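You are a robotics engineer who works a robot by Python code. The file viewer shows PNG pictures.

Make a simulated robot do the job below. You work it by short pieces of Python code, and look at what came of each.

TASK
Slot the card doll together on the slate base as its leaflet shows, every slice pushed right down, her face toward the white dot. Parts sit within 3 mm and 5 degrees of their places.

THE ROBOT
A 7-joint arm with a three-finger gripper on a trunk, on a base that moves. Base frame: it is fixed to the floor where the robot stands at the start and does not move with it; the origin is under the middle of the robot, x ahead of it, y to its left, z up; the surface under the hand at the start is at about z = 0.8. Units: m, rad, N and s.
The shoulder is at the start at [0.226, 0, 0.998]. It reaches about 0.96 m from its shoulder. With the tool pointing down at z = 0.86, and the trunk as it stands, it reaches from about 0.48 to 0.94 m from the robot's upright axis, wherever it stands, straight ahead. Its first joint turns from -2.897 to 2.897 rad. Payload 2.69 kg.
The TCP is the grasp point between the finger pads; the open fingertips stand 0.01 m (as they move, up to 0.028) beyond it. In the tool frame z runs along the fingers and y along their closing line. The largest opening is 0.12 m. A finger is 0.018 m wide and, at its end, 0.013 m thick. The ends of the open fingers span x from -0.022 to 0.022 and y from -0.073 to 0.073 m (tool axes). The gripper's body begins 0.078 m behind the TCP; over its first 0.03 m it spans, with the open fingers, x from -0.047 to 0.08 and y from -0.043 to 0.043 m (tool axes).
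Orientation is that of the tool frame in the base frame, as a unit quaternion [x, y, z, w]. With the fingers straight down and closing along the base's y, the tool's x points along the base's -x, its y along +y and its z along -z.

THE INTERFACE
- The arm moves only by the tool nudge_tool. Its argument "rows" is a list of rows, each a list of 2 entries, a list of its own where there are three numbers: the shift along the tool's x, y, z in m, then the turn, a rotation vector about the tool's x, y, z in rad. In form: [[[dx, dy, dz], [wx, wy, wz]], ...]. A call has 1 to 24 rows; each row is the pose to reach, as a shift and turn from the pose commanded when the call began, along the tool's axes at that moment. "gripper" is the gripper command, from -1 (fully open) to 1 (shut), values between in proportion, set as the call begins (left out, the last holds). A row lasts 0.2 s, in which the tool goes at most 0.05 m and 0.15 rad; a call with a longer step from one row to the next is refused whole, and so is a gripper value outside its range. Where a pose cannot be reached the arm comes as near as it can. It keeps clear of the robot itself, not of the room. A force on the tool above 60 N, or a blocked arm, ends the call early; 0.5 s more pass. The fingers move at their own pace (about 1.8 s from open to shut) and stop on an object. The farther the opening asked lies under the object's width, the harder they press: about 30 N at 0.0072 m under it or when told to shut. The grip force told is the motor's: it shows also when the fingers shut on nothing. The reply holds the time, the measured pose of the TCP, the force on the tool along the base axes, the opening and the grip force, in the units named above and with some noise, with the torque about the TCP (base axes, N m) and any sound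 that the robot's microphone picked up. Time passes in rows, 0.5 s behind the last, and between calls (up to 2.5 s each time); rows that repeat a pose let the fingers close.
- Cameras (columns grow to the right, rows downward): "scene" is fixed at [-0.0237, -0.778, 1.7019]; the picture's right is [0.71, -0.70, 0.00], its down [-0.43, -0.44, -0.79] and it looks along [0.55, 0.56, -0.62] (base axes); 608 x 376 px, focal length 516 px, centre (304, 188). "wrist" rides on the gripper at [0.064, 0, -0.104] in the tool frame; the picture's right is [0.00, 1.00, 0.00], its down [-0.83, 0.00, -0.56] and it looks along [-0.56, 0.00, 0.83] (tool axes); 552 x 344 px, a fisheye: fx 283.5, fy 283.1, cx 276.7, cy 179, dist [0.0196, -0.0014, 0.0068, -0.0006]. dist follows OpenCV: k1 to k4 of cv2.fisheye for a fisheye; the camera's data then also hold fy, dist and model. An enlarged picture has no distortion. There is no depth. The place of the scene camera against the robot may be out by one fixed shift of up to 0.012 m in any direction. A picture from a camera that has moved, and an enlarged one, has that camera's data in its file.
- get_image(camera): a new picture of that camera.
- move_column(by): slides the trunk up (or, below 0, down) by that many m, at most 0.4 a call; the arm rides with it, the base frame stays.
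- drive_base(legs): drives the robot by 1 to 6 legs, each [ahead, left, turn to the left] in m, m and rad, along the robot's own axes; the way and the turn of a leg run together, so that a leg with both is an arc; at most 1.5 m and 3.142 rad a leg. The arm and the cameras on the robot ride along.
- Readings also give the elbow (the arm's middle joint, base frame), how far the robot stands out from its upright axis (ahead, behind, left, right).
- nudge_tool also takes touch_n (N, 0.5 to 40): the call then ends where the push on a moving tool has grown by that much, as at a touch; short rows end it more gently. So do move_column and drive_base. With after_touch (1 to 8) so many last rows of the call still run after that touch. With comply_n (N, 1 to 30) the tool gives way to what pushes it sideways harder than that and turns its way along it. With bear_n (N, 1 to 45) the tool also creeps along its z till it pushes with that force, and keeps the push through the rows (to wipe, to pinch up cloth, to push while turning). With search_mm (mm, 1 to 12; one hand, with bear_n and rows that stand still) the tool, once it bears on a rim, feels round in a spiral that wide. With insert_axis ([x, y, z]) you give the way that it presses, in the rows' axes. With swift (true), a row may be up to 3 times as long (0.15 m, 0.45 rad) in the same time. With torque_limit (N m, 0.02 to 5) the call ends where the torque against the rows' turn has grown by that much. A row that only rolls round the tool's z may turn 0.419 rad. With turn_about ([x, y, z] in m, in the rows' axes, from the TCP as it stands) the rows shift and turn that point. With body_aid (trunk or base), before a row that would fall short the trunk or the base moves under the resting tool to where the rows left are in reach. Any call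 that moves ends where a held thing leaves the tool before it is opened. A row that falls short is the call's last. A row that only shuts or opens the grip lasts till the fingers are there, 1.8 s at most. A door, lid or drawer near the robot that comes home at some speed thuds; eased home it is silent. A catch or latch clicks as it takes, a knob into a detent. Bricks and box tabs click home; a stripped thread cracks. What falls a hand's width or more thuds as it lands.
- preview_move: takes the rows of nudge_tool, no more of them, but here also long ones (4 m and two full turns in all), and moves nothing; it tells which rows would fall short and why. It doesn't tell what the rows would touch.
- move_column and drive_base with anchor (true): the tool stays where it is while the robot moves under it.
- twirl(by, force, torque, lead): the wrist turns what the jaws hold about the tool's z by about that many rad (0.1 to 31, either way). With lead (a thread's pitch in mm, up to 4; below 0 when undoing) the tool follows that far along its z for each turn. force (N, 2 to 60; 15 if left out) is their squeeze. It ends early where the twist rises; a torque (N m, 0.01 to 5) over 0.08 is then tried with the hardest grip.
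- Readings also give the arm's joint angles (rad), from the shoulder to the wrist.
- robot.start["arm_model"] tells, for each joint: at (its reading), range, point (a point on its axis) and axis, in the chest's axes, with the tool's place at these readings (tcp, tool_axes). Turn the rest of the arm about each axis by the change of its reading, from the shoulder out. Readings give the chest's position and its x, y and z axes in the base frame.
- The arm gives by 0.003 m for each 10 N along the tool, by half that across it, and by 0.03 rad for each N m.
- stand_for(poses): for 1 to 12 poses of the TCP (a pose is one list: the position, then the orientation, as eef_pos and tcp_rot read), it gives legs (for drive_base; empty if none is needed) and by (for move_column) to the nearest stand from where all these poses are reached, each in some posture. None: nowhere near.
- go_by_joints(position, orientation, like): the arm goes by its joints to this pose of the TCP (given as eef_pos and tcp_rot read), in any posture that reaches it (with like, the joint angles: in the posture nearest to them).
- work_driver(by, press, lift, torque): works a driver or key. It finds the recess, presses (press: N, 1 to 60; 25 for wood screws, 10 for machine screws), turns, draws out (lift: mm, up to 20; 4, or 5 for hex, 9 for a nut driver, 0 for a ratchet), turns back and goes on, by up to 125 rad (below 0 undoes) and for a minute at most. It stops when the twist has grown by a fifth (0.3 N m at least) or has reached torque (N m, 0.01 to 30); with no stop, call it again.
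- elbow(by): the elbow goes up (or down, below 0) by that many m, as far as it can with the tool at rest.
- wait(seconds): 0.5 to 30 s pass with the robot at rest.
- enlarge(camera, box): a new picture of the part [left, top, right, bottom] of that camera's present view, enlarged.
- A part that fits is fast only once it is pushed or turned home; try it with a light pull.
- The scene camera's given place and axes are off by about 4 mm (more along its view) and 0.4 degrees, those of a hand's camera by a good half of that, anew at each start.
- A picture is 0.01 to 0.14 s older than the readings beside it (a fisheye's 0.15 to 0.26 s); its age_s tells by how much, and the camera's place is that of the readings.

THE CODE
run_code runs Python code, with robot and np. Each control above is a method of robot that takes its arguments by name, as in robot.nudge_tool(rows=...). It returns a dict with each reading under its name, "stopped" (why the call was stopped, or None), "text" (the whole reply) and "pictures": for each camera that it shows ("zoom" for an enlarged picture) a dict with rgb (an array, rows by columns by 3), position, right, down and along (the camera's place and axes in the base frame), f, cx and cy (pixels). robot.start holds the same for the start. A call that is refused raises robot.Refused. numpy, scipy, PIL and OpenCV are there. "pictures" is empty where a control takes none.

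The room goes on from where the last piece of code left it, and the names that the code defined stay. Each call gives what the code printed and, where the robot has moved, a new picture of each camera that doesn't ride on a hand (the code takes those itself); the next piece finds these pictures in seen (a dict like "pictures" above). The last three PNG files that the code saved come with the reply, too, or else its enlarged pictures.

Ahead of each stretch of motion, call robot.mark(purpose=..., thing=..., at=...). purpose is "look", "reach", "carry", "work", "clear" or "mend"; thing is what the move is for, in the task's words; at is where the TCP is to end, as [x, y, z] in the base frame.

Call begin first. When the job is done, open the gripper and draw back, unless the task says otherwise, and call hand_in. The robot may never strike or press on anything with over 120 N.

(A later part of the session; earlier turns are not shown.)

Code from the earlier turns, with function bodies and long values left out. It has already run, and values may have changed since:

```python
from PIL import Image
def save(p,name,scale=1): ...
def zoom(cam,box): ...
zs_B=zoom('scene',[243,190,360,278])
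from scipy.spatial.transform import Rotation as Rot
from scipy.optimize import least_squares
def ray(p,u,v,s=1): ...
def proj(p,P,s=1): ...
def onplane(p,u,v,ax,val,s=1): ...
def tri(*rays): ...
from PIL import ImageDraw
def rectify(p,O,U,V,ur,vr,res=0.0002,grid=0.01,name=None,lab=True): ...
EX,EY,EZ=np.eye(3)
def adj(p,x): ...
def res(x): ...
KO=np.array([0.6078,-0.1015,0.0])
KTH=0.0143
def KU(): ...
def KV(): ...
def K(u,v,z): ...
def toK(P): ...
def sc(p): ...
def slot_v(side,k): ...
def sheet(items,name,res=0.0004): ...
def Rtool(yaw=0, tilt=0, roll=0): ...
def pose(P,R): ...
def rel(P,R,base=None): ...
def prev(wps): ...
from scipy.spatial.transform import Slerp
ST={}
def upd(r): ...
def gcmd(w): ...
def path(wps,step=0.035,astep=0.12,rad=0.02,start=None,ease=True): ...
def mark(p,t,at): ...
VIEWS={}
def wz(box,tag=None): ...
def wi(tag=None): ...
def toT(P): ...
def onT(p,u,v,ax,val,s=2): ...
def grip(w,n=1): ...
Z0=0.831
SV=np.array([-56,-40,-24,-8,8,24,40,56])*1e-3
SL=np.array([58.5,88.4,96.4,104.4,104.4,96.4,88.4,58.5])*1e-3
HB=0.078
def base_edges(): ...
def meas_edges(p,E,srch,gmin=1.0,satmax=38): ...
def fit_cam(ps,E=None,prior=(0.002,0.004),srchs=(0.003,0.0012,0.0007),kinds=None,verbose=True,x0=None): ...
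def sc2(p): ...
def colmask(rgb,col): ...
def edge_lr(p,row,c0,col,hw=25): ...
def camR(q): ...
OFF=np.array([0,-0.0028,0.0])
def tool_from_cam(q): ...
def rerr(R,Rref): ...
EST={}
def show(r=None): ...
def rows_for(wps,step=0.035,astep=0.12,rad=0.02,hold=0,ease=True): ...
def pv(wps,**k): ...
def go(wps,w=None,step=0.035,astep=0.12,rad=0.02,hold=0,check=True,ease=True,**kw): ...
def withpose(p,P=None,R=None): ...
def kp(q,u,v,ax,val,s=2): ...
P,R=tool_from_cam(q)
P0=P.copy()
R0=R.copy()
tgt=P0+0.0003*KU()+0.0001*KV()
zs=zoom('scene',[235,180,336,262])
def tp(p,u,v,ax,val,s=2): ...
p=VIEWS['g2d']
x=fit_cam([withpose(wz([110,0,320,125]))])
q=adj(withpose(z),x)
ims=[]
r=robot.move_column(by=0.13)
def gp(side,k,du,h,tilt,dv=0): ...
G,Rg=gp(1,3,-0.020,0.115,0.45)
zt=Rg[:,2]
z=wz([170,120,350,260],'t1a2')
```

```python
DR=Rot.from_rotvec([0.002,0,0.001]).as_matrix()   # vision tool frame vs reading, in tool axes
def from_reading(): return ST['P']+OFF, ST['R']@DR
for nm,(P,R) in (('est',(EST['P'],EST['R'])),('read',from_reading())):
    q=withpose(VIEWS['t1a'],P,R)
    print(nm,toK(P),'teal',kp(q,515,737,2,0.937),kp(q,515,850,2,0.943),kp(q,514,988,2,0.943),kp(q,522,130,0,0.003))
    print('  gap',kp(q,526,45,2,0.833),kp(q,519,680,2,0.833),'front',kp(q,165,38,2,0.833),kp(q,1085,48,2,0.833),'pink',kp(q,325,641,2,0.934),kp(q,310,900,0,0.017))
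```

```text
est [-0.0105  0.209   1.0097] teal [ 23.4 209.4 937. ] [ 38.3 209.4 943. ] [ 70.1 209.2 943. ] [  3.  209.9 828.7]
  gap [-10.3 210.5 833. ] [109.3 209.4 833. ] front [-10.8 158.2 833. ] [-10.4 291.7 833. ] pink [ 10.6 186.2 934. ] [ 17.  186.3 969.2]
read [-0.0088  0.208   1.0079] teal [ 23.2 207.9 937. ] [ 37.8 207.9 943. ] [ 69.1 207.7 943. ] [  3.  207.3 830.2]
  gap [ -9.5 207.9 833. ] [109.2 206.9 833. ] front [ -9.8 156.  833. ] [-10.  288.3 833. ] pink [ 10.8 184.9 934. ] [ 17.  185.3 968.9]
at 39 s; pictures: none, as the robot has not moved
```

```python
EST['P'],EST['R']=from_reading()
G,Rg=gp(1,3,-0.020,0.115,0.45,dv=-0.0011)
go([(G,Rg)],w=0.007,step=0.016,hold=1)
grip(0)
z=wz([190,0,370,170],'t1b'); save(z,'a.png',1)
```

```text
t 40.5 K [ 18.7 209.9 950.3] F [-0.4, 0.5, 1.2] T [0.01, -0.01, 0.0] w 0.006 gf 0.0  []
   err [ 0.9  2.  -0.9] [6.2 4.2 3.5] rows 6 q [-1.489, 1.571, 1.126, 2.351, 1.604, 1.606, 2.274] elb [0.2881, 0.3565, 1.0432] ch [0.1254, 0.0001, 1.0275]
t 41.2 K [ 18.7 209.8 950.3] F [0.1, -0.4, -0.1] T [0.01, 0.03, 0.01] w 0.0032 gf 27.3  ['mean force: [-0.06, -0.01, 0.12]']
at 41 s; pictures: scene, a.png
```

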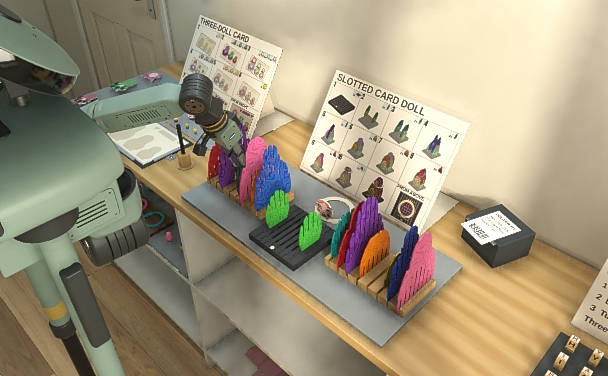

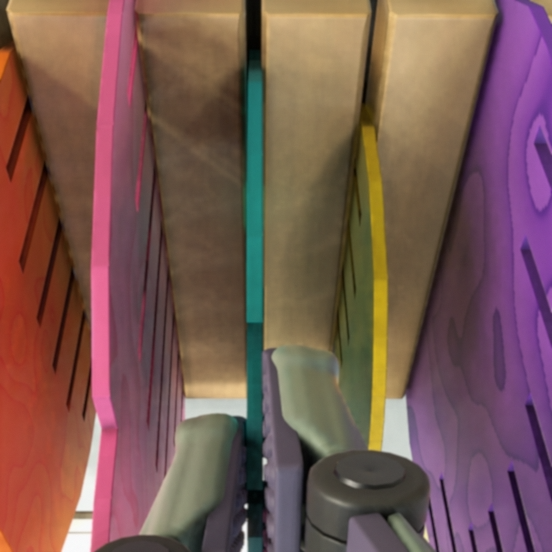

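```python
G=EST['P'].copy()
H=G-0.05*KU()+(0.040-0.209)*KV()+0.028*EZ
mark('carry','teal slice',H)
A=G-0.105*KU()+0.125*EZ
go([(G-0.006*KU()+0.03*EZ,Rg,0.012),(A,Rg,0.04),(A-0.125*KV(),Rg,0.03),(H+0.075*EZ-0.02*KU(),Rg,0.03),(H,Rg)],step=0.028,hold=2)
def base_fit(boxes=None,verbose=True):
    # wrist tiles over the base, camera fit, tool pose
    q=withpose(wi()); c=proj(q,[K(u,v,Z0) for u in(-HB,0,HB) for v in(-HB,0,HB)])
    l,t=np.maximum(c.min(0)-4,0); r_,b=np.minimum(c.max(0)+4,[552,300])
    ps=[]
    nx=int(np.ceil((r_-l)/130)); ny=int(np.ceil((b-t)/130))
    for i in range(nx):
        for j in range(ny):
            ps.append(withpose(wz([int(l+(r_-l)*i/nx),int(t+(b-t)*j/ny),int(l+(r_-l)*(i+1)/nx),int(t+(b-t)*(j+1)/ny)])))
    x=fit_cam(ps,prior=(0.0015,0.004),verbose=verbose); P,R=tool_from_cam(adj(ps[0],x)); return P,R
P,R=base_fit(); print(toK(P)*1000,rerr(R,Rg))
z=wz([190,0,370,170],'t1c'); save(z,'a.png',2)
zs=zoom('scene',[235,172,336,262]); VIEWS['t1c_s']=zs
rectify(sc2(zs),K(0,0.0385,Z0),KU(),EZ,(-0.065,0.065),(0.145,-0.005),res=0.00016,grid=0.005,name='b.png')
```

```text
t 44.9 K [-32.2  42.6 979.2] F [-0.7, 5.7, 3.2] T [0.39, -0.03, 0.2] w 0.0054 gf 28.1  ['mean force: [-1.31, 6.99, 2.41]']
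   err [-0.   3.7 -0. ] [20.5  2.1 12.9] rows 18 q [-1.134, 1.922, 1.068, 2.473, 1.414, 1.552, 1.684] elb [0.3965, 0.2897, 1.1675] ch [0.1251, 0.0005, 1.0275]
fit [ 0.16 -4.83 -1.24 24.8  -0.41 10.78] {np.str_('side'): (1, 0.61, 0.61), np.str_('ch'): (43, -0.01, 0.14), np.str_('fb'): (9, -0.02, 0.08)}
[-32.0364  36.8107 978.0426] [24.8 -0.8 10.8]
at 45 s; pictures: scene, a.png, b.png
```

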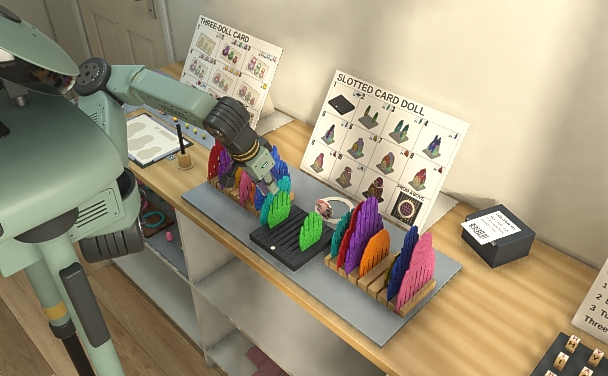

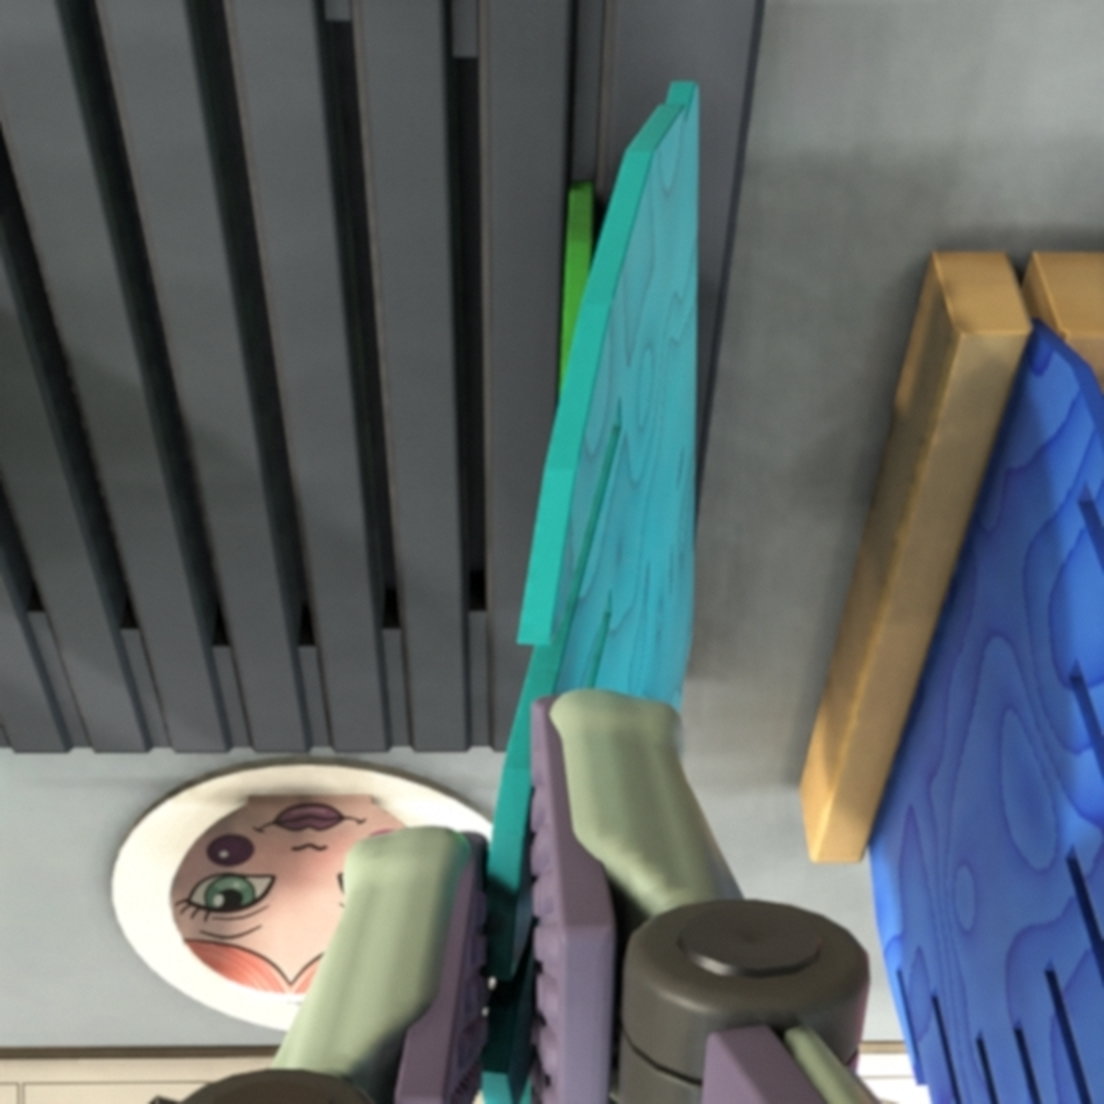

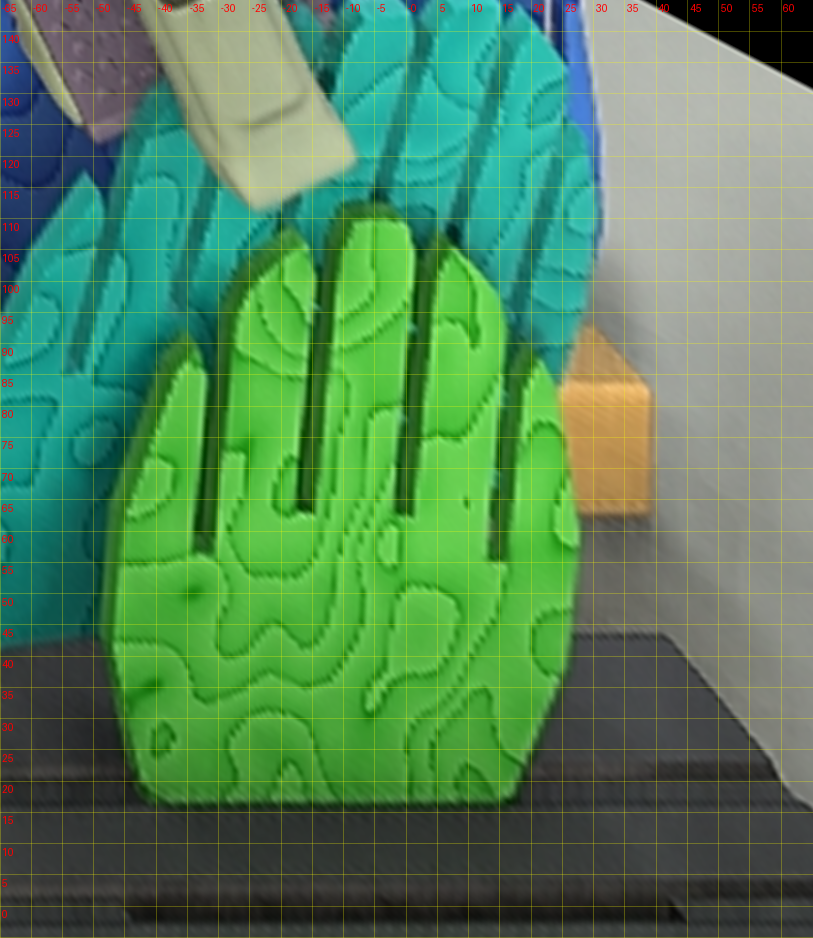

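```python
P0=EST['P'].copy()
mark('mend','teal slice',P0+0.028*KV())
go([(P0+0.028*KV(),Rg)],step=0.01,hold=2)
z=wz([190,0,370,170],'t1d'); save(z,'a.png',2)
zs=zoom('scene',[235,172,336,262]); save(zs,'b.png',2)
```

```text
t 46.3 K [-31.1  68.  978.4] F [0.4, 0.5, -1.0] T [-0.01, -0.01, -0.04] w 0.0033 gf 27.1  ['mean force: [-0.09, 0.17, -0.66]']
   err [ 1.   1.1 -0.8] [6.2 2.2 3.5] rows 6 q [-1.229, 1.862, 1.045, 2.487, 1.419, 1.552, 1.778] elb [0.3684, 0.3093, 1.1478] ch [0.1254, -0.0, 1.0274]
at 46 s; pictures: scene, a.png, b.png
```

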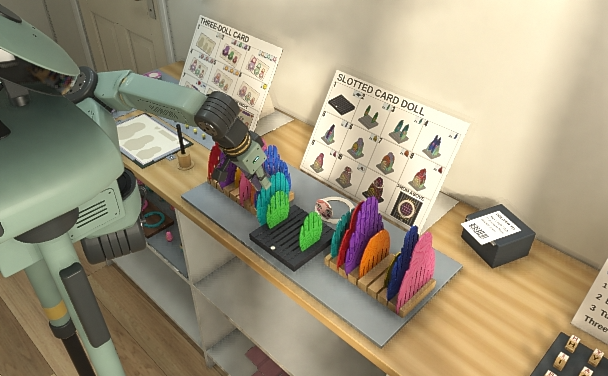

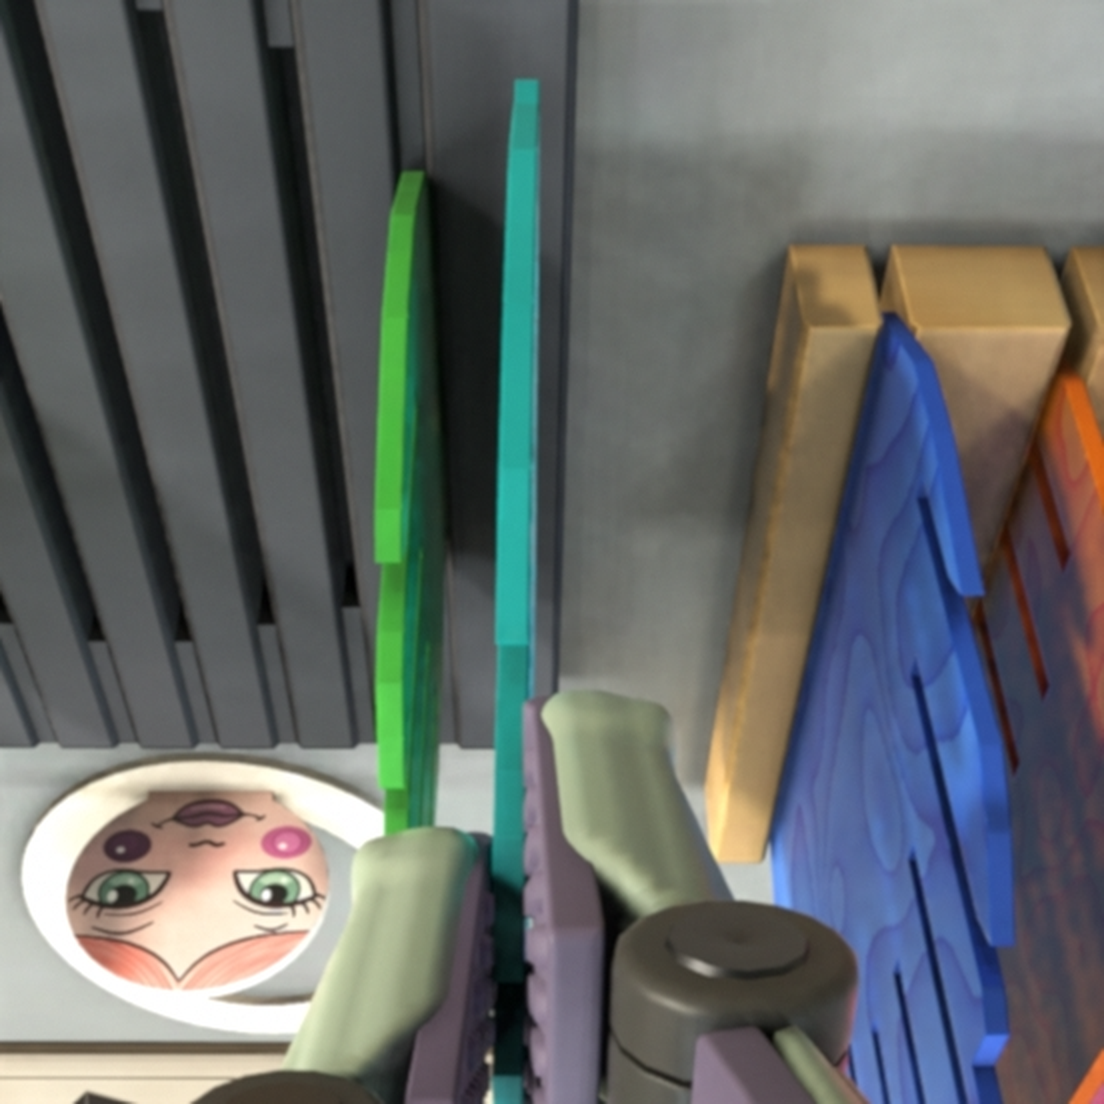

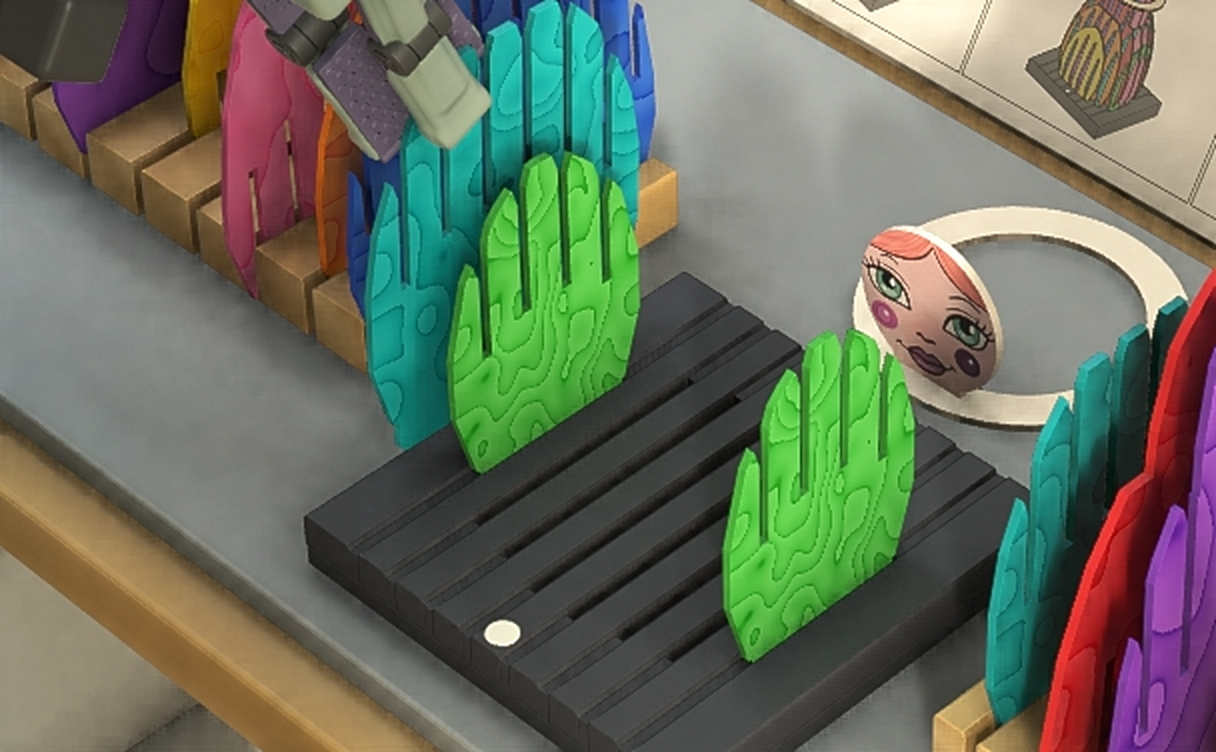

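```python
OUT={'green':[(29,0),(29,12),(31,12),(37.3,36),(37.3,58),(28.5,88),(21,100),(12,107),(5,113)],
'teal':[(44,0),(44,12),(48,12),(55,36),(55,58),(51,83),(44,101),(37,118),(29,126),(22,132)],
'blue':[(48,0),(48,12),(57,12),(65,36),(65,60),(59,84),(54,110),(45,132),(37,136),(31,136),(28,165),(20,183),(6,190)],
'purple':[(52,0),(52,12),(61,12),(69,36),(69,60),(64,84),(60,100),(52,124),(45,135),(38,136),(37,160),(29,183),(20,195),(6,201)]}
for a,b in (('yellow','green'),('orange','teal'),('red','blue'),('pink','purple')): OUT[a]=[(w,h-12) for w,h in OUT[b][2:]]
def poly(c): o=np.array(OUT[c],float)*1e-3; return np.vstack([o,o[::-1]*[-1,1]])
def pdist(Pts,pg):
    A=pg; B=np.roll(pg,-1,0); d=B-A; w=Pts[:,None,:]-A[None]
    t=np.clip((w*d).sum(2)/np.maximum((d*d).sum(1),1e-12),0,1); dist=np.linalg.norm(w-t[...,None]*d,axis=2).min(1)
    y=Pts[:,1:2]; cond=((A[:,1]>y)!=(B[:,1]>y))&(Pts[:,0:1]<d[:,0]*(y-A[:,1])/np.where(d[:,1]==0,1e-12,d[:,1])+A[:,0])
    return np.where(cond.sum(1)%2==1,-dist,dist)
def KR(yaw=0): return Rot.from_rotvec([0,0,KTH+yaw]).as_matrix()
WORLD={}  # name -> (colour, origin at bottom centre, R with columns: along, normal, up)
for side,cols in ((-1,'teal red purple orange green yellow blue pink'),(1,'blue orange pink teal yellow purple green red')):
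    for k,c in enumerate(cols.split()): WORLD[c+('R' if side<0 else 'L')]=(c,K(0.05,slot_v(side,k),0.811),KR())
WORLD['greenR']=('green',K(0,-0.056,Z0-0.012),KR()); WORLD['greenL']=('green',K(0,0.056,Z0-0.012),KR())
BOXES={'base':((-0.078,-0.078,0.8),(0.078,0.078,Z0)),'rackL':((-0.01,0.111,0.8),(0.11,0.335,0.833)),'rackR':((-0.01,-0.335,0.8),(0.11,-0.111,0.833)),'mat':((-0.2,-0.7,0.7),(0.3,0.7,0.811)),'face':((0.103,-0.03,0.8),(0.112,0.03,0.868)),'pen':((0.02,0.42,0.8),(0.08,0.48,0.97)),'leaflet':((0.21,-0.6,0.8),(0.4,0.6,1.1))}
def boxpts(lo,hi,d=0.003):
    g=[np.linspace(a,b,max(2,int(np.ceil((b-a)/d))+1)) for a,b in zip(lo,hi)]
    P=np.array(np.meshgrid(*g,indexing='ij')).reshape(3,-1).T
    return P[(np.isclose(P,lo)|np.isclose(P,hi)).any(1)]
def handpts(w):
    out={}; g=w/2; F=[]; L=[]
    for s_,xs in ((-1,[(-0.009,0.009)]),(1,[(-0.022,-0.004),(0.004,0.022)])):
        for a,b in xs:
            P=boxpts((a,g,-0.016),(b,g+0.0135,0.028)); P[:,1]*=s_; F.append(P)
            P=boxpts((a-0.002,g+0.004,-0.032),(b+0.002,g+0.0193,-0.017)); P[:,1]*=s_; L.append(P)
            P=boxpts((a,-0.007,-0.08),(b,0.0065,-0.03)); t=(-P[:,2]-0.025)/0.056; P[:,1]+=(g+0.0125)*(1-t)+0.031*t; P[:,1]*=s_; L.append(P)
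    out['finger']=np.vstack(F); out['link']=np.vstack(L)
    out['body']=np.vstack([boxpts((-0.026,-0.043,-0.14),(0.026,0.043,-0.078),0.005),boxpts((-0.047,-0.015,-0.15),(-0.026,0.015,-0.095),0.005),boxpts((0.045,-0.016,-0.13),(0.085,0.016,-0.088),0.005),boxpts((-0.045,-0.045,-0.29),(0.045,0.045,-0.14),0.01)])
    return out
def slicepts(c,d=0.004):
    pg=poly(c); g=np.array(np.meshgrid(np.arange(-0.07,0.0701,d),np.arange(0,0.205,d))).reshape(2,-1).T; g=g[pdist(g,pg)<0]
    e=np.concatenate([np.linspace(a,b,max(2,int(np.linalg.norm(b-a)/0.002))) for a,b in zip(pg,np.roll(pg,-1,0))]); g=np.vstack([g,e])
    return np.vstack([np.c_[g[:,0],np.full(len(g),y),g[:,1]] for y in(-0.0015,0.0015)])
HELD={}
def take(name):
    c,O,R=WORLD.pop(name); HELD.clear(); HELD.update(name=name,c=c,o=EST['R'].T@(O-EST['P']),R=EST['R'].T@R)
def clearance(ps,w,skip=(),lim=0.008,sub=4,start=None,held=True):
    pp=[start or (EST['P'],EST['R'])]+list(ps); parts=handpts(w)
    if HELD and held: parts['held']=slicepts(HELD['c'])@HELD['R'].T+HELD['o']
    best={}
    for i in range(len(pp)-1):
        n=max(1,int(np.ceil(np.linalg.norm(pp[i+1][0]-pp[i][0])/0.004)),int(np.ceil(Rot.from_matrix(pp[i][1].T@pp[i+1][1]).magnitude()/0.03)))
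        sl=Slerp([0,1],Rot.from_matrix([pp[i][1],pp[i+1][1]]))
        for t in np.linspace(0,1,n+1)[1:]:
            P=pp[i][0]*(1-t)+pp[i+1][0]*t; R=sl(t).as_matrix()
            for pn,pts in parts.items():
                W=pts@R.T+P
                for on,(c,O,Ro) in WORLD.items():
                    if on in skip or (pn,on) in skip: continue
                    l=(W-O)@Ro; m=(abs(l[:,1])<lim+0.0015)&(abs(l[:,0])<0.07+lim)&(l[:,2]<0.205+lim)
                    if not m.any(): continue
                    a=pdist(l[m][:,[0,2]],poly(c)); b=abs(l[m][:,1])-0.0015
                    d=np.where((a>0)&(b>0),np.hypot(a,b),np.maximum(a,b)).min()
                    if d<min(lim,best.get((pn,on),(9,))[0]): best[(pn,on)]=(d,i+t)
                l=(W-KO)@KR()
                for on,(lo,hi) in BOXES.items():
                    if on in skip or (pn,on) in skip: continue
                    e=np.maximum(np.array(lo)-l,l-np.array(hi)); d=np.where(e.max(1)>0,np.linalg.norm(np.maximum(e,0),axis=1),e.max(1)).min()
                    if d<min(lim,best.get((pn,on),(9,))[0]): best[(pn,on)]=(d,i+t)
    return {k:(round(float(v[0])*1000,1),round(float(v[1]),1)) for k,v in best.items()}
HELD.update(name='tealL',c='teal',o=Rg.T@(K(0.05,0.2079,0.811)-G),R=Rg.T@KR()); WORLD.pop('tealL')
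xs2=fit_cam([sc2(zs)],kinds=('end','side','fb','dot'),prior=(0.003,0.002),srchs=(0.0015,0.001))
rectify(sc2(zs),K(0,0.0545,Z0),KU(),EZ,(-0.045,0.045),(0.11,-0.005),res=0.00015,grid=0.005,name='a.png')
P,R=base_fit(); print(toK(P)*1000,rerr(R,Rg),toK(EST['P'])*1000)
q=withpose(VIEWS['t1d'],P,R)
print('teal',kp(q,526,81,2,0.840),kp(q,521,148,2,0.875),kp(q,513,468,2,0.922),kp(q,511,643,2,0.940))
print('green',kp(q,411,172,2,0.831),kp(q,387,560,2,0.907),kp(q,395,786,2,0.926))
```

```text
fit [ 0.68 -0.1  -0.2   1.66  1.1  -0.1 ] {np.str_('dot'): (12, 0.21, 0.21), np.str_('end'): (8, -0.01, 0.06), np.str_('side'): (5, 0.04, 0.04), np.str_('fb'): (6, 0.02, 0.04)}
fit [-2.07  1.43  1.13  2.47  1.87 -1.01] {np.str_('end'): (13, 0.03, 0.07), np.str_('side'): (1, 1.03, 1.03), np.str_('ch'): (90, -0.02, 0.08), np.str_('fb'): (9, -0.03, 0.06)}
[-34.3463  68.4169 980.1469] [ 2.5  1.8 -1. ] [-32.179   66.9    979.2125]
teal [-46.   70.3 840. ] [-55.1  69.7 875. ] [-49.6  69.1 922. ] [-44.4  68.9 940. ]
green [-30.9  54.5 831. ] [-27.4  54.6 907. ] [-11.2  55.2 926. ]
at 46 s; pictures: a.png
```

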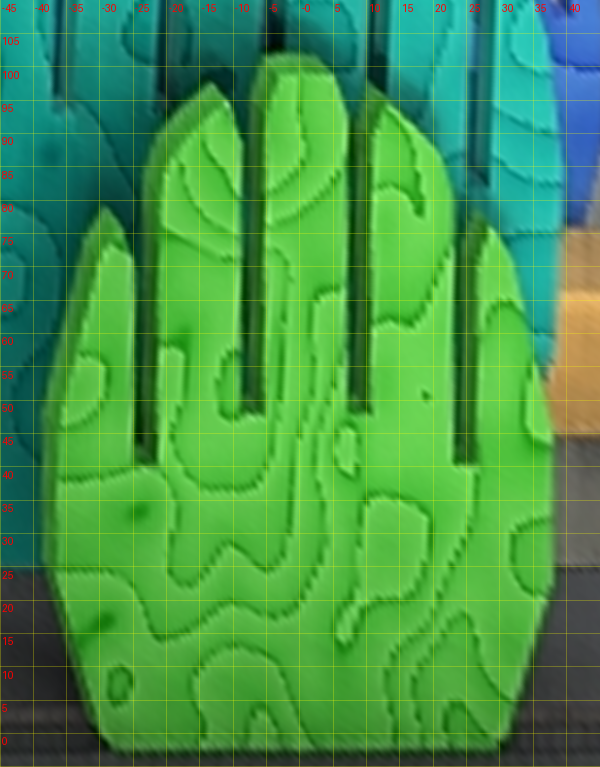

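```python
def base_shift(zlist,srchs=(0.0025,0.0012,0.0008)):
    global KO,KTH
    KO0,TH0=KO.copy(),KTH; x=np.zeros(3)
    def mv(M,x): return (M-KO0)@Rot.from_rotvec([0,0,x[2]]).as_matrix().T+KO0+np.r_[x[:2],0]
    for srch in srchs:
        E=[(mv(A,x),mv(B,x),n,k) for A,B,n,k in base_edges() if k!='ch']
        ms=[(p,m) for p in zlist for m in meas_edges(p,E,srch)]
        xo=x.copy()
        def f(y): return np.array([((proj(p,mv(m[0],y-xo))[0]-m[1])@m[2])/m[3]/0.15 for p,m in ms])
        s=least_squares(f,x,loss='cauchy',x_scale=1e-3); x=s.x
    kk=np.array([m[4] for p,m in ms]); r=s.fun*0.15
    print('base shift',(x*1000).round(2),{str(k):(int((kk==k).sum()),round(float(np.median(abs(r[kk==k]))),2)) for k in set(kk)})
    return x
base_shift([sc2(zs_B)]); base_shift([sc2(VIEWS['g2d_s'])])
zs=zoom('scene',[240,200,341,275]); xb=base_shift([sc2(zs)])
def overlay(q,segs,name,s=2):
    I=Image.fromarray(q['rgb']).resize((q['rgb'].shape[1]*s,q['rgb'].shape[0]*s),Image.LANCZOS); d=ImageDraw.Draw(I)
    for e in segs:
        a=proj(q,[e[0],e[1]],s); d.line([tuple(a[0]),tuple(a[1])],fill=(255,255,0) if len(e)<4 or e[3]=='ch' else (255,0,0),width=1)
    I.save(name)
overlay(withpose(VIEWS['t1d'],P,R),base_edges(),'a.png')
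```

```text
base shift [-0.    0.   -0.21] {'dot': (12, 0.21), 'end': (16, 0.05), 'side': (18, 0.06), 'fb': (9, 0.04)}
base shift [-0.08 -0.06 -0.31] {'dot': (12, 0.2), 'end': (10, 0.06), 'side': (8, 0.04), 'fb': (6, 0.03)}
base shift [ 0.04 -1.52  0.72] {'dot': (12, 0.2), 'end': (8, 0.06), 'side': (5, 0.11), 'fb': (6, 0.03)}
at 46 s; pictures: a.png
```

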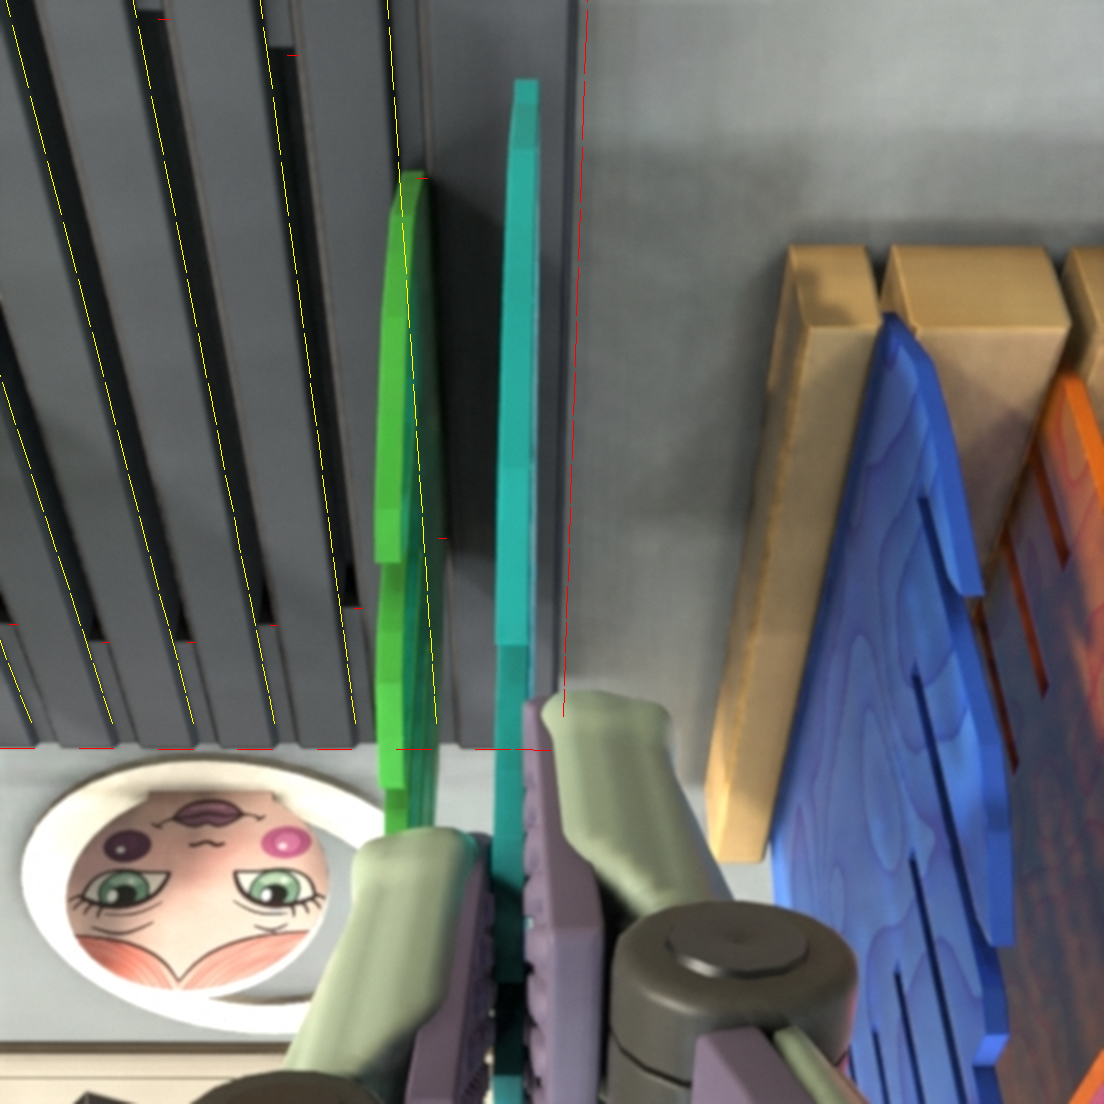

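```python
KO=KO+np.array([0.0001,-0.0015,0]); KTH=KTH+0.0009
WORLD['greenR']=('green',K(0,-0.056,Z0-0.012),KR()); WORLD['greenL']=('green',K(0,0.056,Z0-0.012),KR())
_be=base_edges
def base_edges():
    E=[]
    for A,B,n,k in _be():
        if k=='ch':
            a,b=toK(A),toK(B); i=np.argmin(abs(SV-a[1]-0.0031))
            if min(abs(a[0]),abs(b[0]))<SL[i]/2+0.001: k='chs'
        E.append((A,B,n,k))
    return E
def fit_cam(ps,E=None,prior=(0.002,0.004),srchs=(0.003,0.0012,0.0005),kinds=None,verbose=True,x0=None):
    E=E or base_edges()
    if kinds: E=[e for e in E if e[3] in kinds]
    x=np.zeros(6) if x0 is None else x0
    for it,srch in enumerate(srchs):
        EE=[e for e in E if e[3]!='chs' or it==len(srchs)-1]
        ms=[meas_edges(adj(p,x),EE,srch) for p in ps]
        data=[(p,np.array([m[0] for m in mm]),np.array([m[1] for m in mm]),np.array([m[2] for m in mm]),np.array([m[3] for m in mm])) for p,mm in zip(ps,ms) if mm]
        def f(x): return np.concatenate([((proj(adj(p,x),M)-Q)*N).sum(1)/pm/0.15 for p,M,Q,N,pm in data]+[x[:3]/prior[0],x[3:]/prior[1]])
        s=least_squares(f,x,loss='soft_l1',x_scale=1e-3); s=least_squares(f,s.x,loss='cauchy',x_scale=1e-3); x=s.x
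    r=s.fun[:-6]*0.15; kk=np.array([m[4] for mm in ms for m in mm])
    if verbose: print('fit',(x*1000).round(1),{str(k):(int((kk==k).sum()),round(float(np.median(r[kk==k])),2),round(float(np.median(abs(r[kk==k]))),2)) for k in sorted(set(kk))})
    return x
P,R=base_fit(); print(toK(P)*1000,rerr(R,Rg),toK(EST['P'])*1000)
q=withpose(VIEWS['t1d'],P,R)
print('teal',kp(q,526,81,2,0.840),kp(q,521,148,2,0.875),kp(q,513,468,2,0.922),kp(q,511,643,2,0.940))
print('green',kp(q,411,172,2,0.831),kp(q,387,560,2,0.907),kp(q,395,786,2,0.926))
overlay(q,base_edges(),'a.png')
```

```text
fit [-0.6  0.7 -0.7  2.9  1.   0.6] {'ch': (28, 0.01, 0.03), 'chs': (91, 0.0, 0.04), 'end': (12, -0.05, 0.05), 'fb': (9, 0.04, 0.05), 'side': (13, 0.06, 0.06)}
[-32.8227  69.3566 978.4016] [3.  1.  0.6] [-32.196   68.4303 979.2125]
teal [-45.2  71.3 840. ] [-54.3  70.7 875. ] [-49.3  70.  922. ] [-44.4  69.9 940. ]
green [-30.1  55.6 831. ] [-27.2  55.8 907. ] [-11.4  56.4 926. ]
at 46 s; pictures: a.png
```

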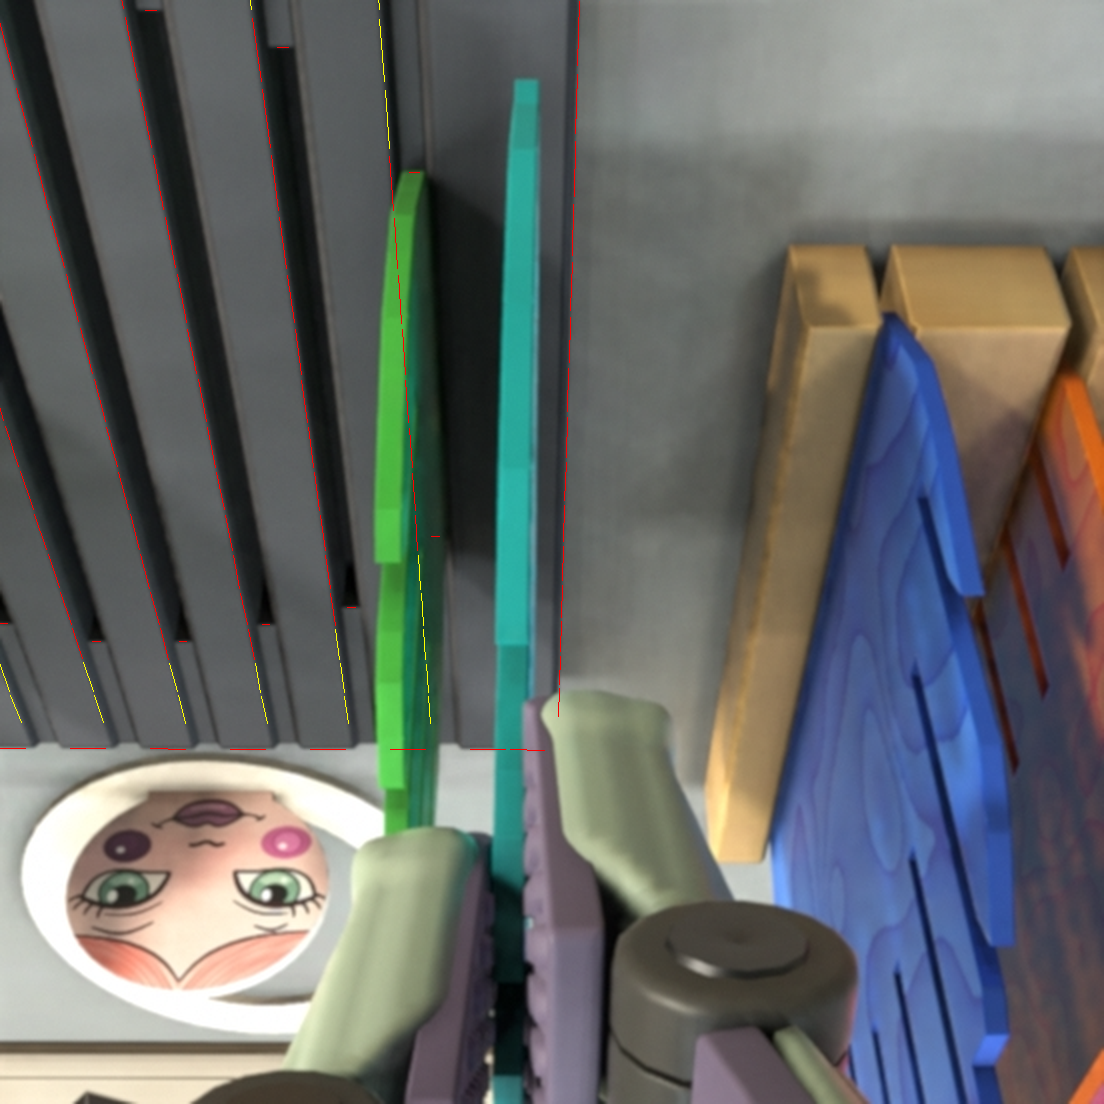

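```python
EST['P'],EST['R']=P,R
def set_held(O,roll=0,pitch=0,yaw=0,cross=False):
    Rs=Rot.from_rotvec(roll*KU()+pitch*KV()+yaw*EZ).as_matrix()@KR(np.pi/2 if cross else 0)
    HELD['o']=EST['R'].T@(O-EST['P']); HELD['R']=EST['R'].T@Rs
def tool_for(O,yaw=0):
    R=KR(yaw)@HELD['R'].T; return O-R@HELD['o'],R
def held_now():
    O=EST['P']+EST['R']@HELD['o']; return toK(O)
def sgo(wps,w=None,wchk=0.003,skip=(),mincl=2.5,dry=False,**k):
    kk={a:k[a] for a in('step','astep','rad','ease') if a in k}
    ps,_=rows_for(wps,**kk); c=clearance(ps,wchk,skip); print('clear',c,'rows',len(ps))
    bad={a:b for a,b in c.items() if b[0]<mincl}
    if bad or dry:
        print('NOT MOVED',bad, pv(ps[:24])); return None
    return go(wps,w=w,**k)
set_held(K(-0.0005,0.0713,0.838),roll=0.014)
mark('mend','teal slice',tool_for(K(0,0.040,Z0+0.007))[0])
r=sgo([tool_for(K(0,0.071,Z0+0.122))+(0.012,),tool_for(K(0,0.040,Z0+0.122))+(0.012,),tool_for(K(0,0.040,Z0+0.007))],step=0.025,hold=2)
if r:
    P,R=base_fit(); print(toK(P)*1000,rerr(R,EST['R']),toK(EST['P'])*1000)
    z=wz([190,0,370,170],'t1e'); save(z,'a.png',2)
    zs=zoom('scene',[235,172,336,262])
    rectify(sc2(zs),K(0,0.0385,Z0),KU(),EZ,(-0.065,0.065),(0.145,-0.005),res=0.00016,grid=0.005,name='b.png')
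```

```text
clear {('held', 'base'): (7.0, 12.0)} rows 12
t 49.2 K [-30.9  41.6 979.2] F [0.0, -0.6, -0.1] T [0.01, -0.05, 0.02] w 0.0033 gf 26.5  ['mean force: [-0.08, -0.13, -0.72]']
   err [1.5 1.6 0.8] [ 3.6  3.3 -0.2] rows 14 q [-1.117, 1.862, 1.056, 2.471, 1.433, 1.58, 1.688] elb [0.4014, 0.2919, 1.145] ch [0.1254, 0.0001, 1.0275]
fit [-0.5 -0.3  1.2  5.3  0.9 -0.2] {'ch': (25, 0.03, 0.04), 'chs': (83, 0.0, 0.05), 'end': (10, -0.08, 0.08), 'fb': (9, -0.04, 0.1), 'side': (14, 0.1, 0.1)}
[-32.8876  40.0143 979.5494] [ 5.3  0.8 -0.2] [-32.3227  40.0224 978.415 ]
at 49 s; pictures: scene, a.png, b.png
```

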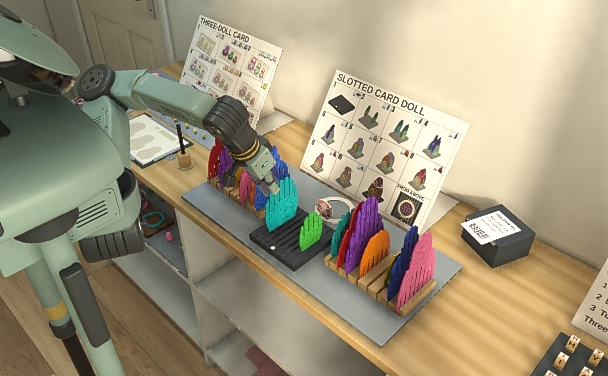

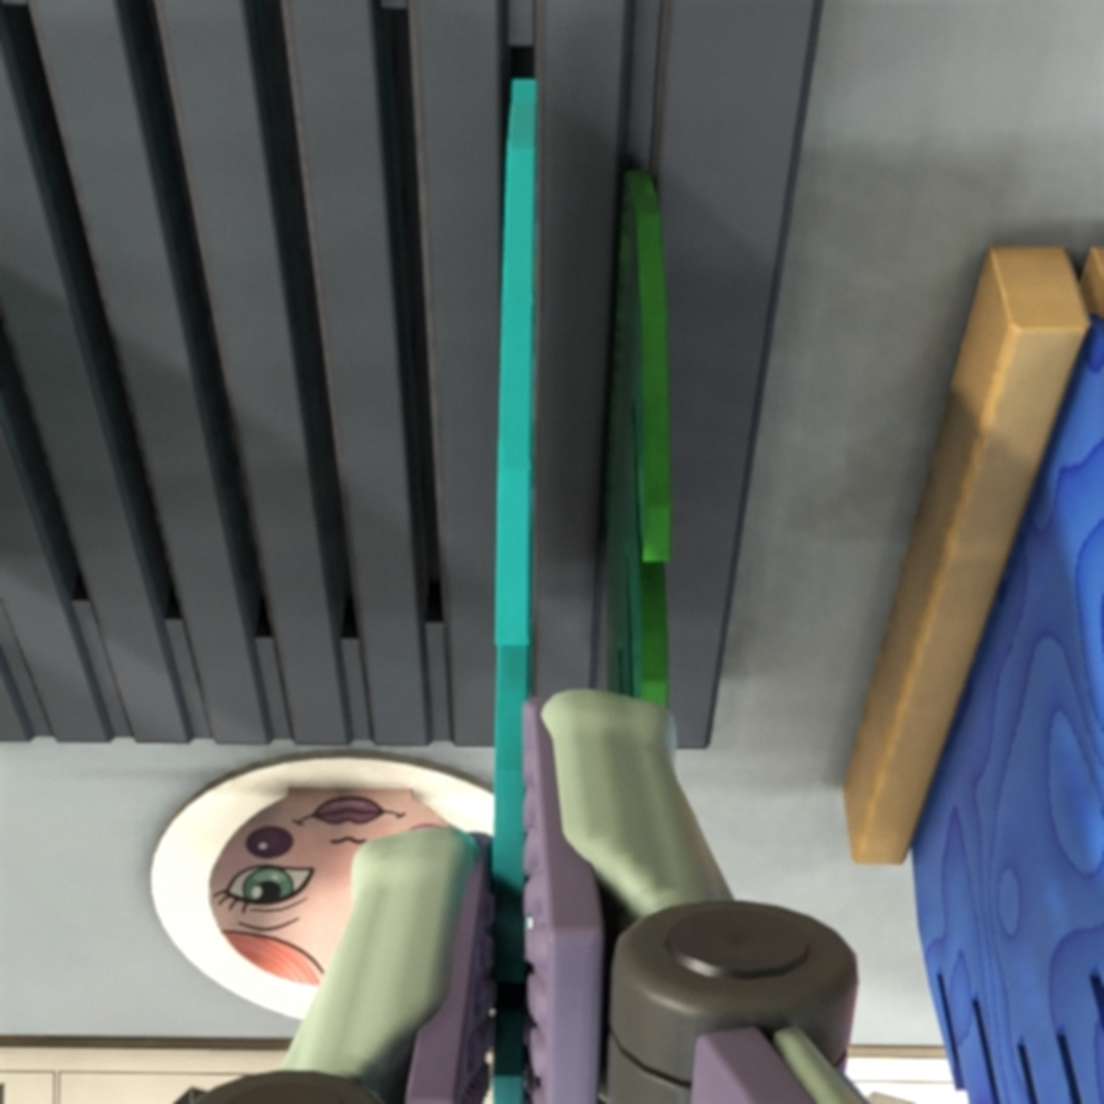

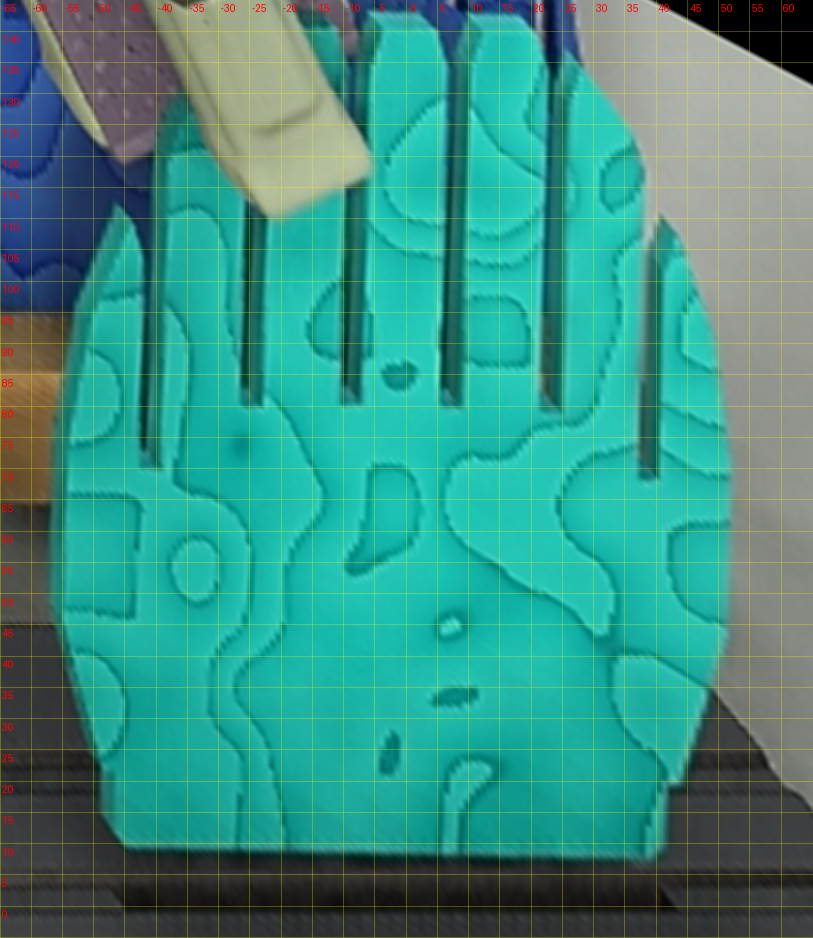

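```python
EST['P'],EST['R']=P,R
q=withpose(VIEWS['t1e'])
print('teal',kp(q,523.5,80,2,0.8418),kp(q,520,148,2,0.876),kp(q,513,468,2,0.923),kp(q,511.5,643,2,0.941))
set_held(K(-0.0021,0.0403,Z0+0.0083),roll=0.002,pitch=0.021)
mark('carry','teal slice',tool_for(K(0,0.040,Z0-0.012))[0])
go([tool_for(K(0,0.040,Z0+0.003))],step=0.004,hold=2)
P,R=base_fit(); print(toK(P)*1000,rerr(R,EST['R']),toK(EST['P'])*1000)
z=wz([235,0,327,92],'t1f'); save(z,'a.png',1)
zs=zoom('scene',[235,172,336,262])
rectify(sc2(zs),K(0,0.0385,Z0),KU(),EZ,(-0.065,0.065),(0.09,-0.005),res=0.00013,grid=0.005,name='b.png')
```

```text
teal [-45.7  40.4 841.8] [-54.4  40.4 876. ] [-49.3  40.2 923. ] [-44.3  40.3 941. ]
t 50.3 K [-31.4  40.4 972.5] F [0.7, -0.2, 0.1] T [0.0, 0.03, -0.02] w 0.0033 gf 26.9  ['mean force: [-0.34, -0.16, 0.08]']
   err [ 2.3  0.4 -1.1] [-2.3  5.1  1.5] rows 5 q [-1.122, 1.859, 1.068, 2.492, 1.461, 1.569, 1.674] elb [0.4024, 0.2924, 1.1458] ch [0.1254, 0.0001, 1.0275]
fit [ 1.2 -0.2  0.8  1.3  3.9 -0.4] {'ch': (24, 0.03, 0.03), 'chs': (82, -0.0, 0.04), 'end': (10, -0.12, 0.12), 'fb': (9, -0.04, 0.13), 'side': (14, 0.1, 0.1)}
[-32.8159  39.8375 973.9371] [ 1.3  3.9 -0.4] [-33.7258  39.9941 973.5723]
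at 50 s; pictures: scene, a.png, b.png
```

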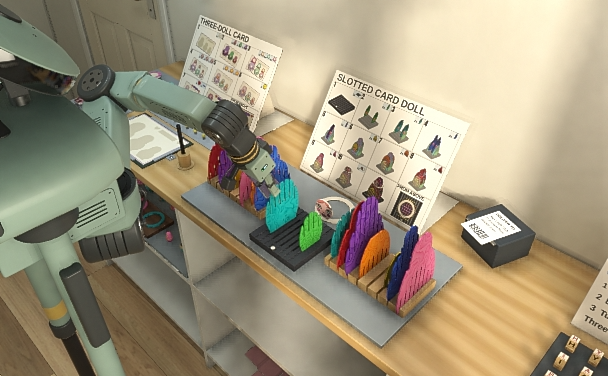

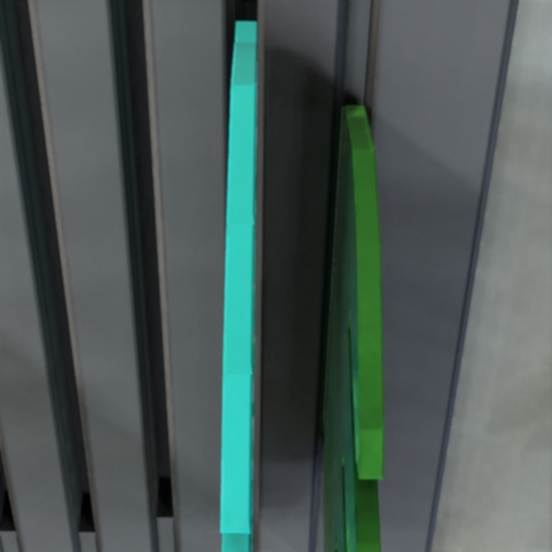

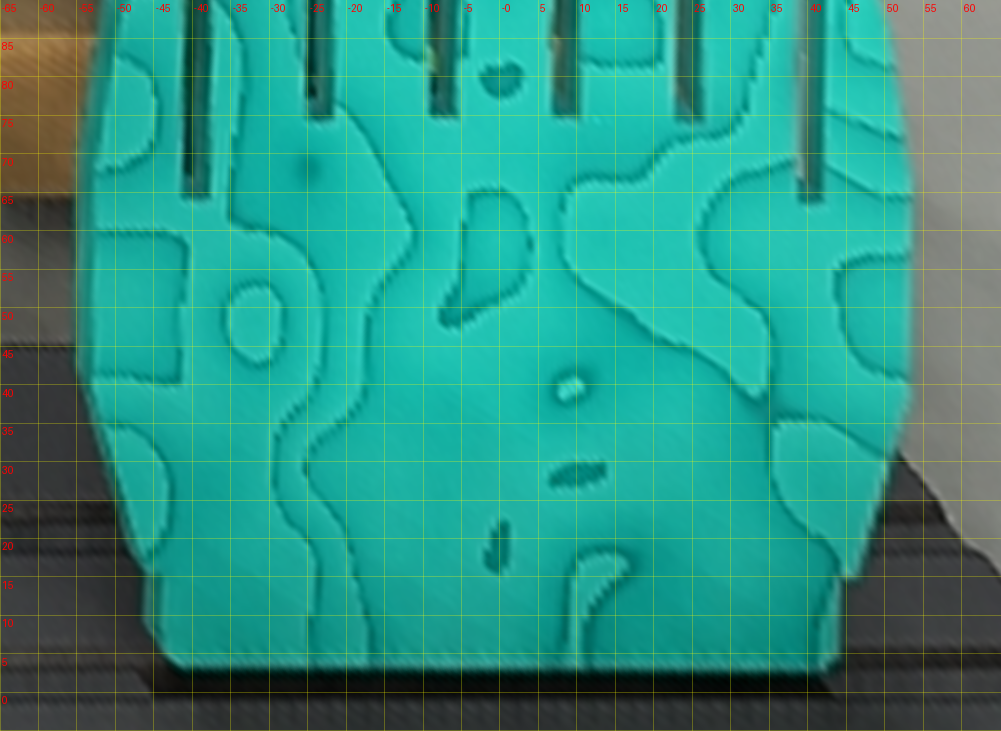

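```python
OUT['teal']=[(44,0),(44,12),(46.5,12),(53.5,36),(53.5,62),(50,84),(44,101),(37,118),(29,126),(22,132)]; OUT['orange']=[(w,h-12) for w,h in OUT['teal'][2:]]
EST['P'],EST['R']=P,R
P0=P.copy(); R0=R.copy()
mark('work','teal slice',P0-0.015*EZ)
r=go([(P0-0.0195*EZ-0.0002*KU(),R0)],step=0.003,touch_n=9,hold=1)
zs=zoom('scene',[235,172,336,262])
rectify(sc2(zs),K(0,0.0385,Z0),KU(),EZ,(-0.065,0.065),(0.075,-0.005),res=0.00018,grid=0.005,name='a.png')
print(toK(EST['P'])-toK(P0))
```

```text
t 51.9 K [-31.3  41.4 966.6] F [-0.8, 0.2, -0.3] T [-0.03, 0.11, -0.04] w 0.0033 gf 27.2 STOP stopped in row 6: the force on the tool changed by as much as was aske []
   err [ 1.7  1.5 12.2] [-7.5 -0.8  1. ] rows 9 q [-1.127, 1.85, 1.084, 2.508, 1.48, 1.557, 1.667] elb [0.4026, 0.294, 1.1442] ch [0.1252, 0.0001, 1.0274]
[-0.0001  0.     -0.0073]
at 52 s; pictures: scene, a.png
```

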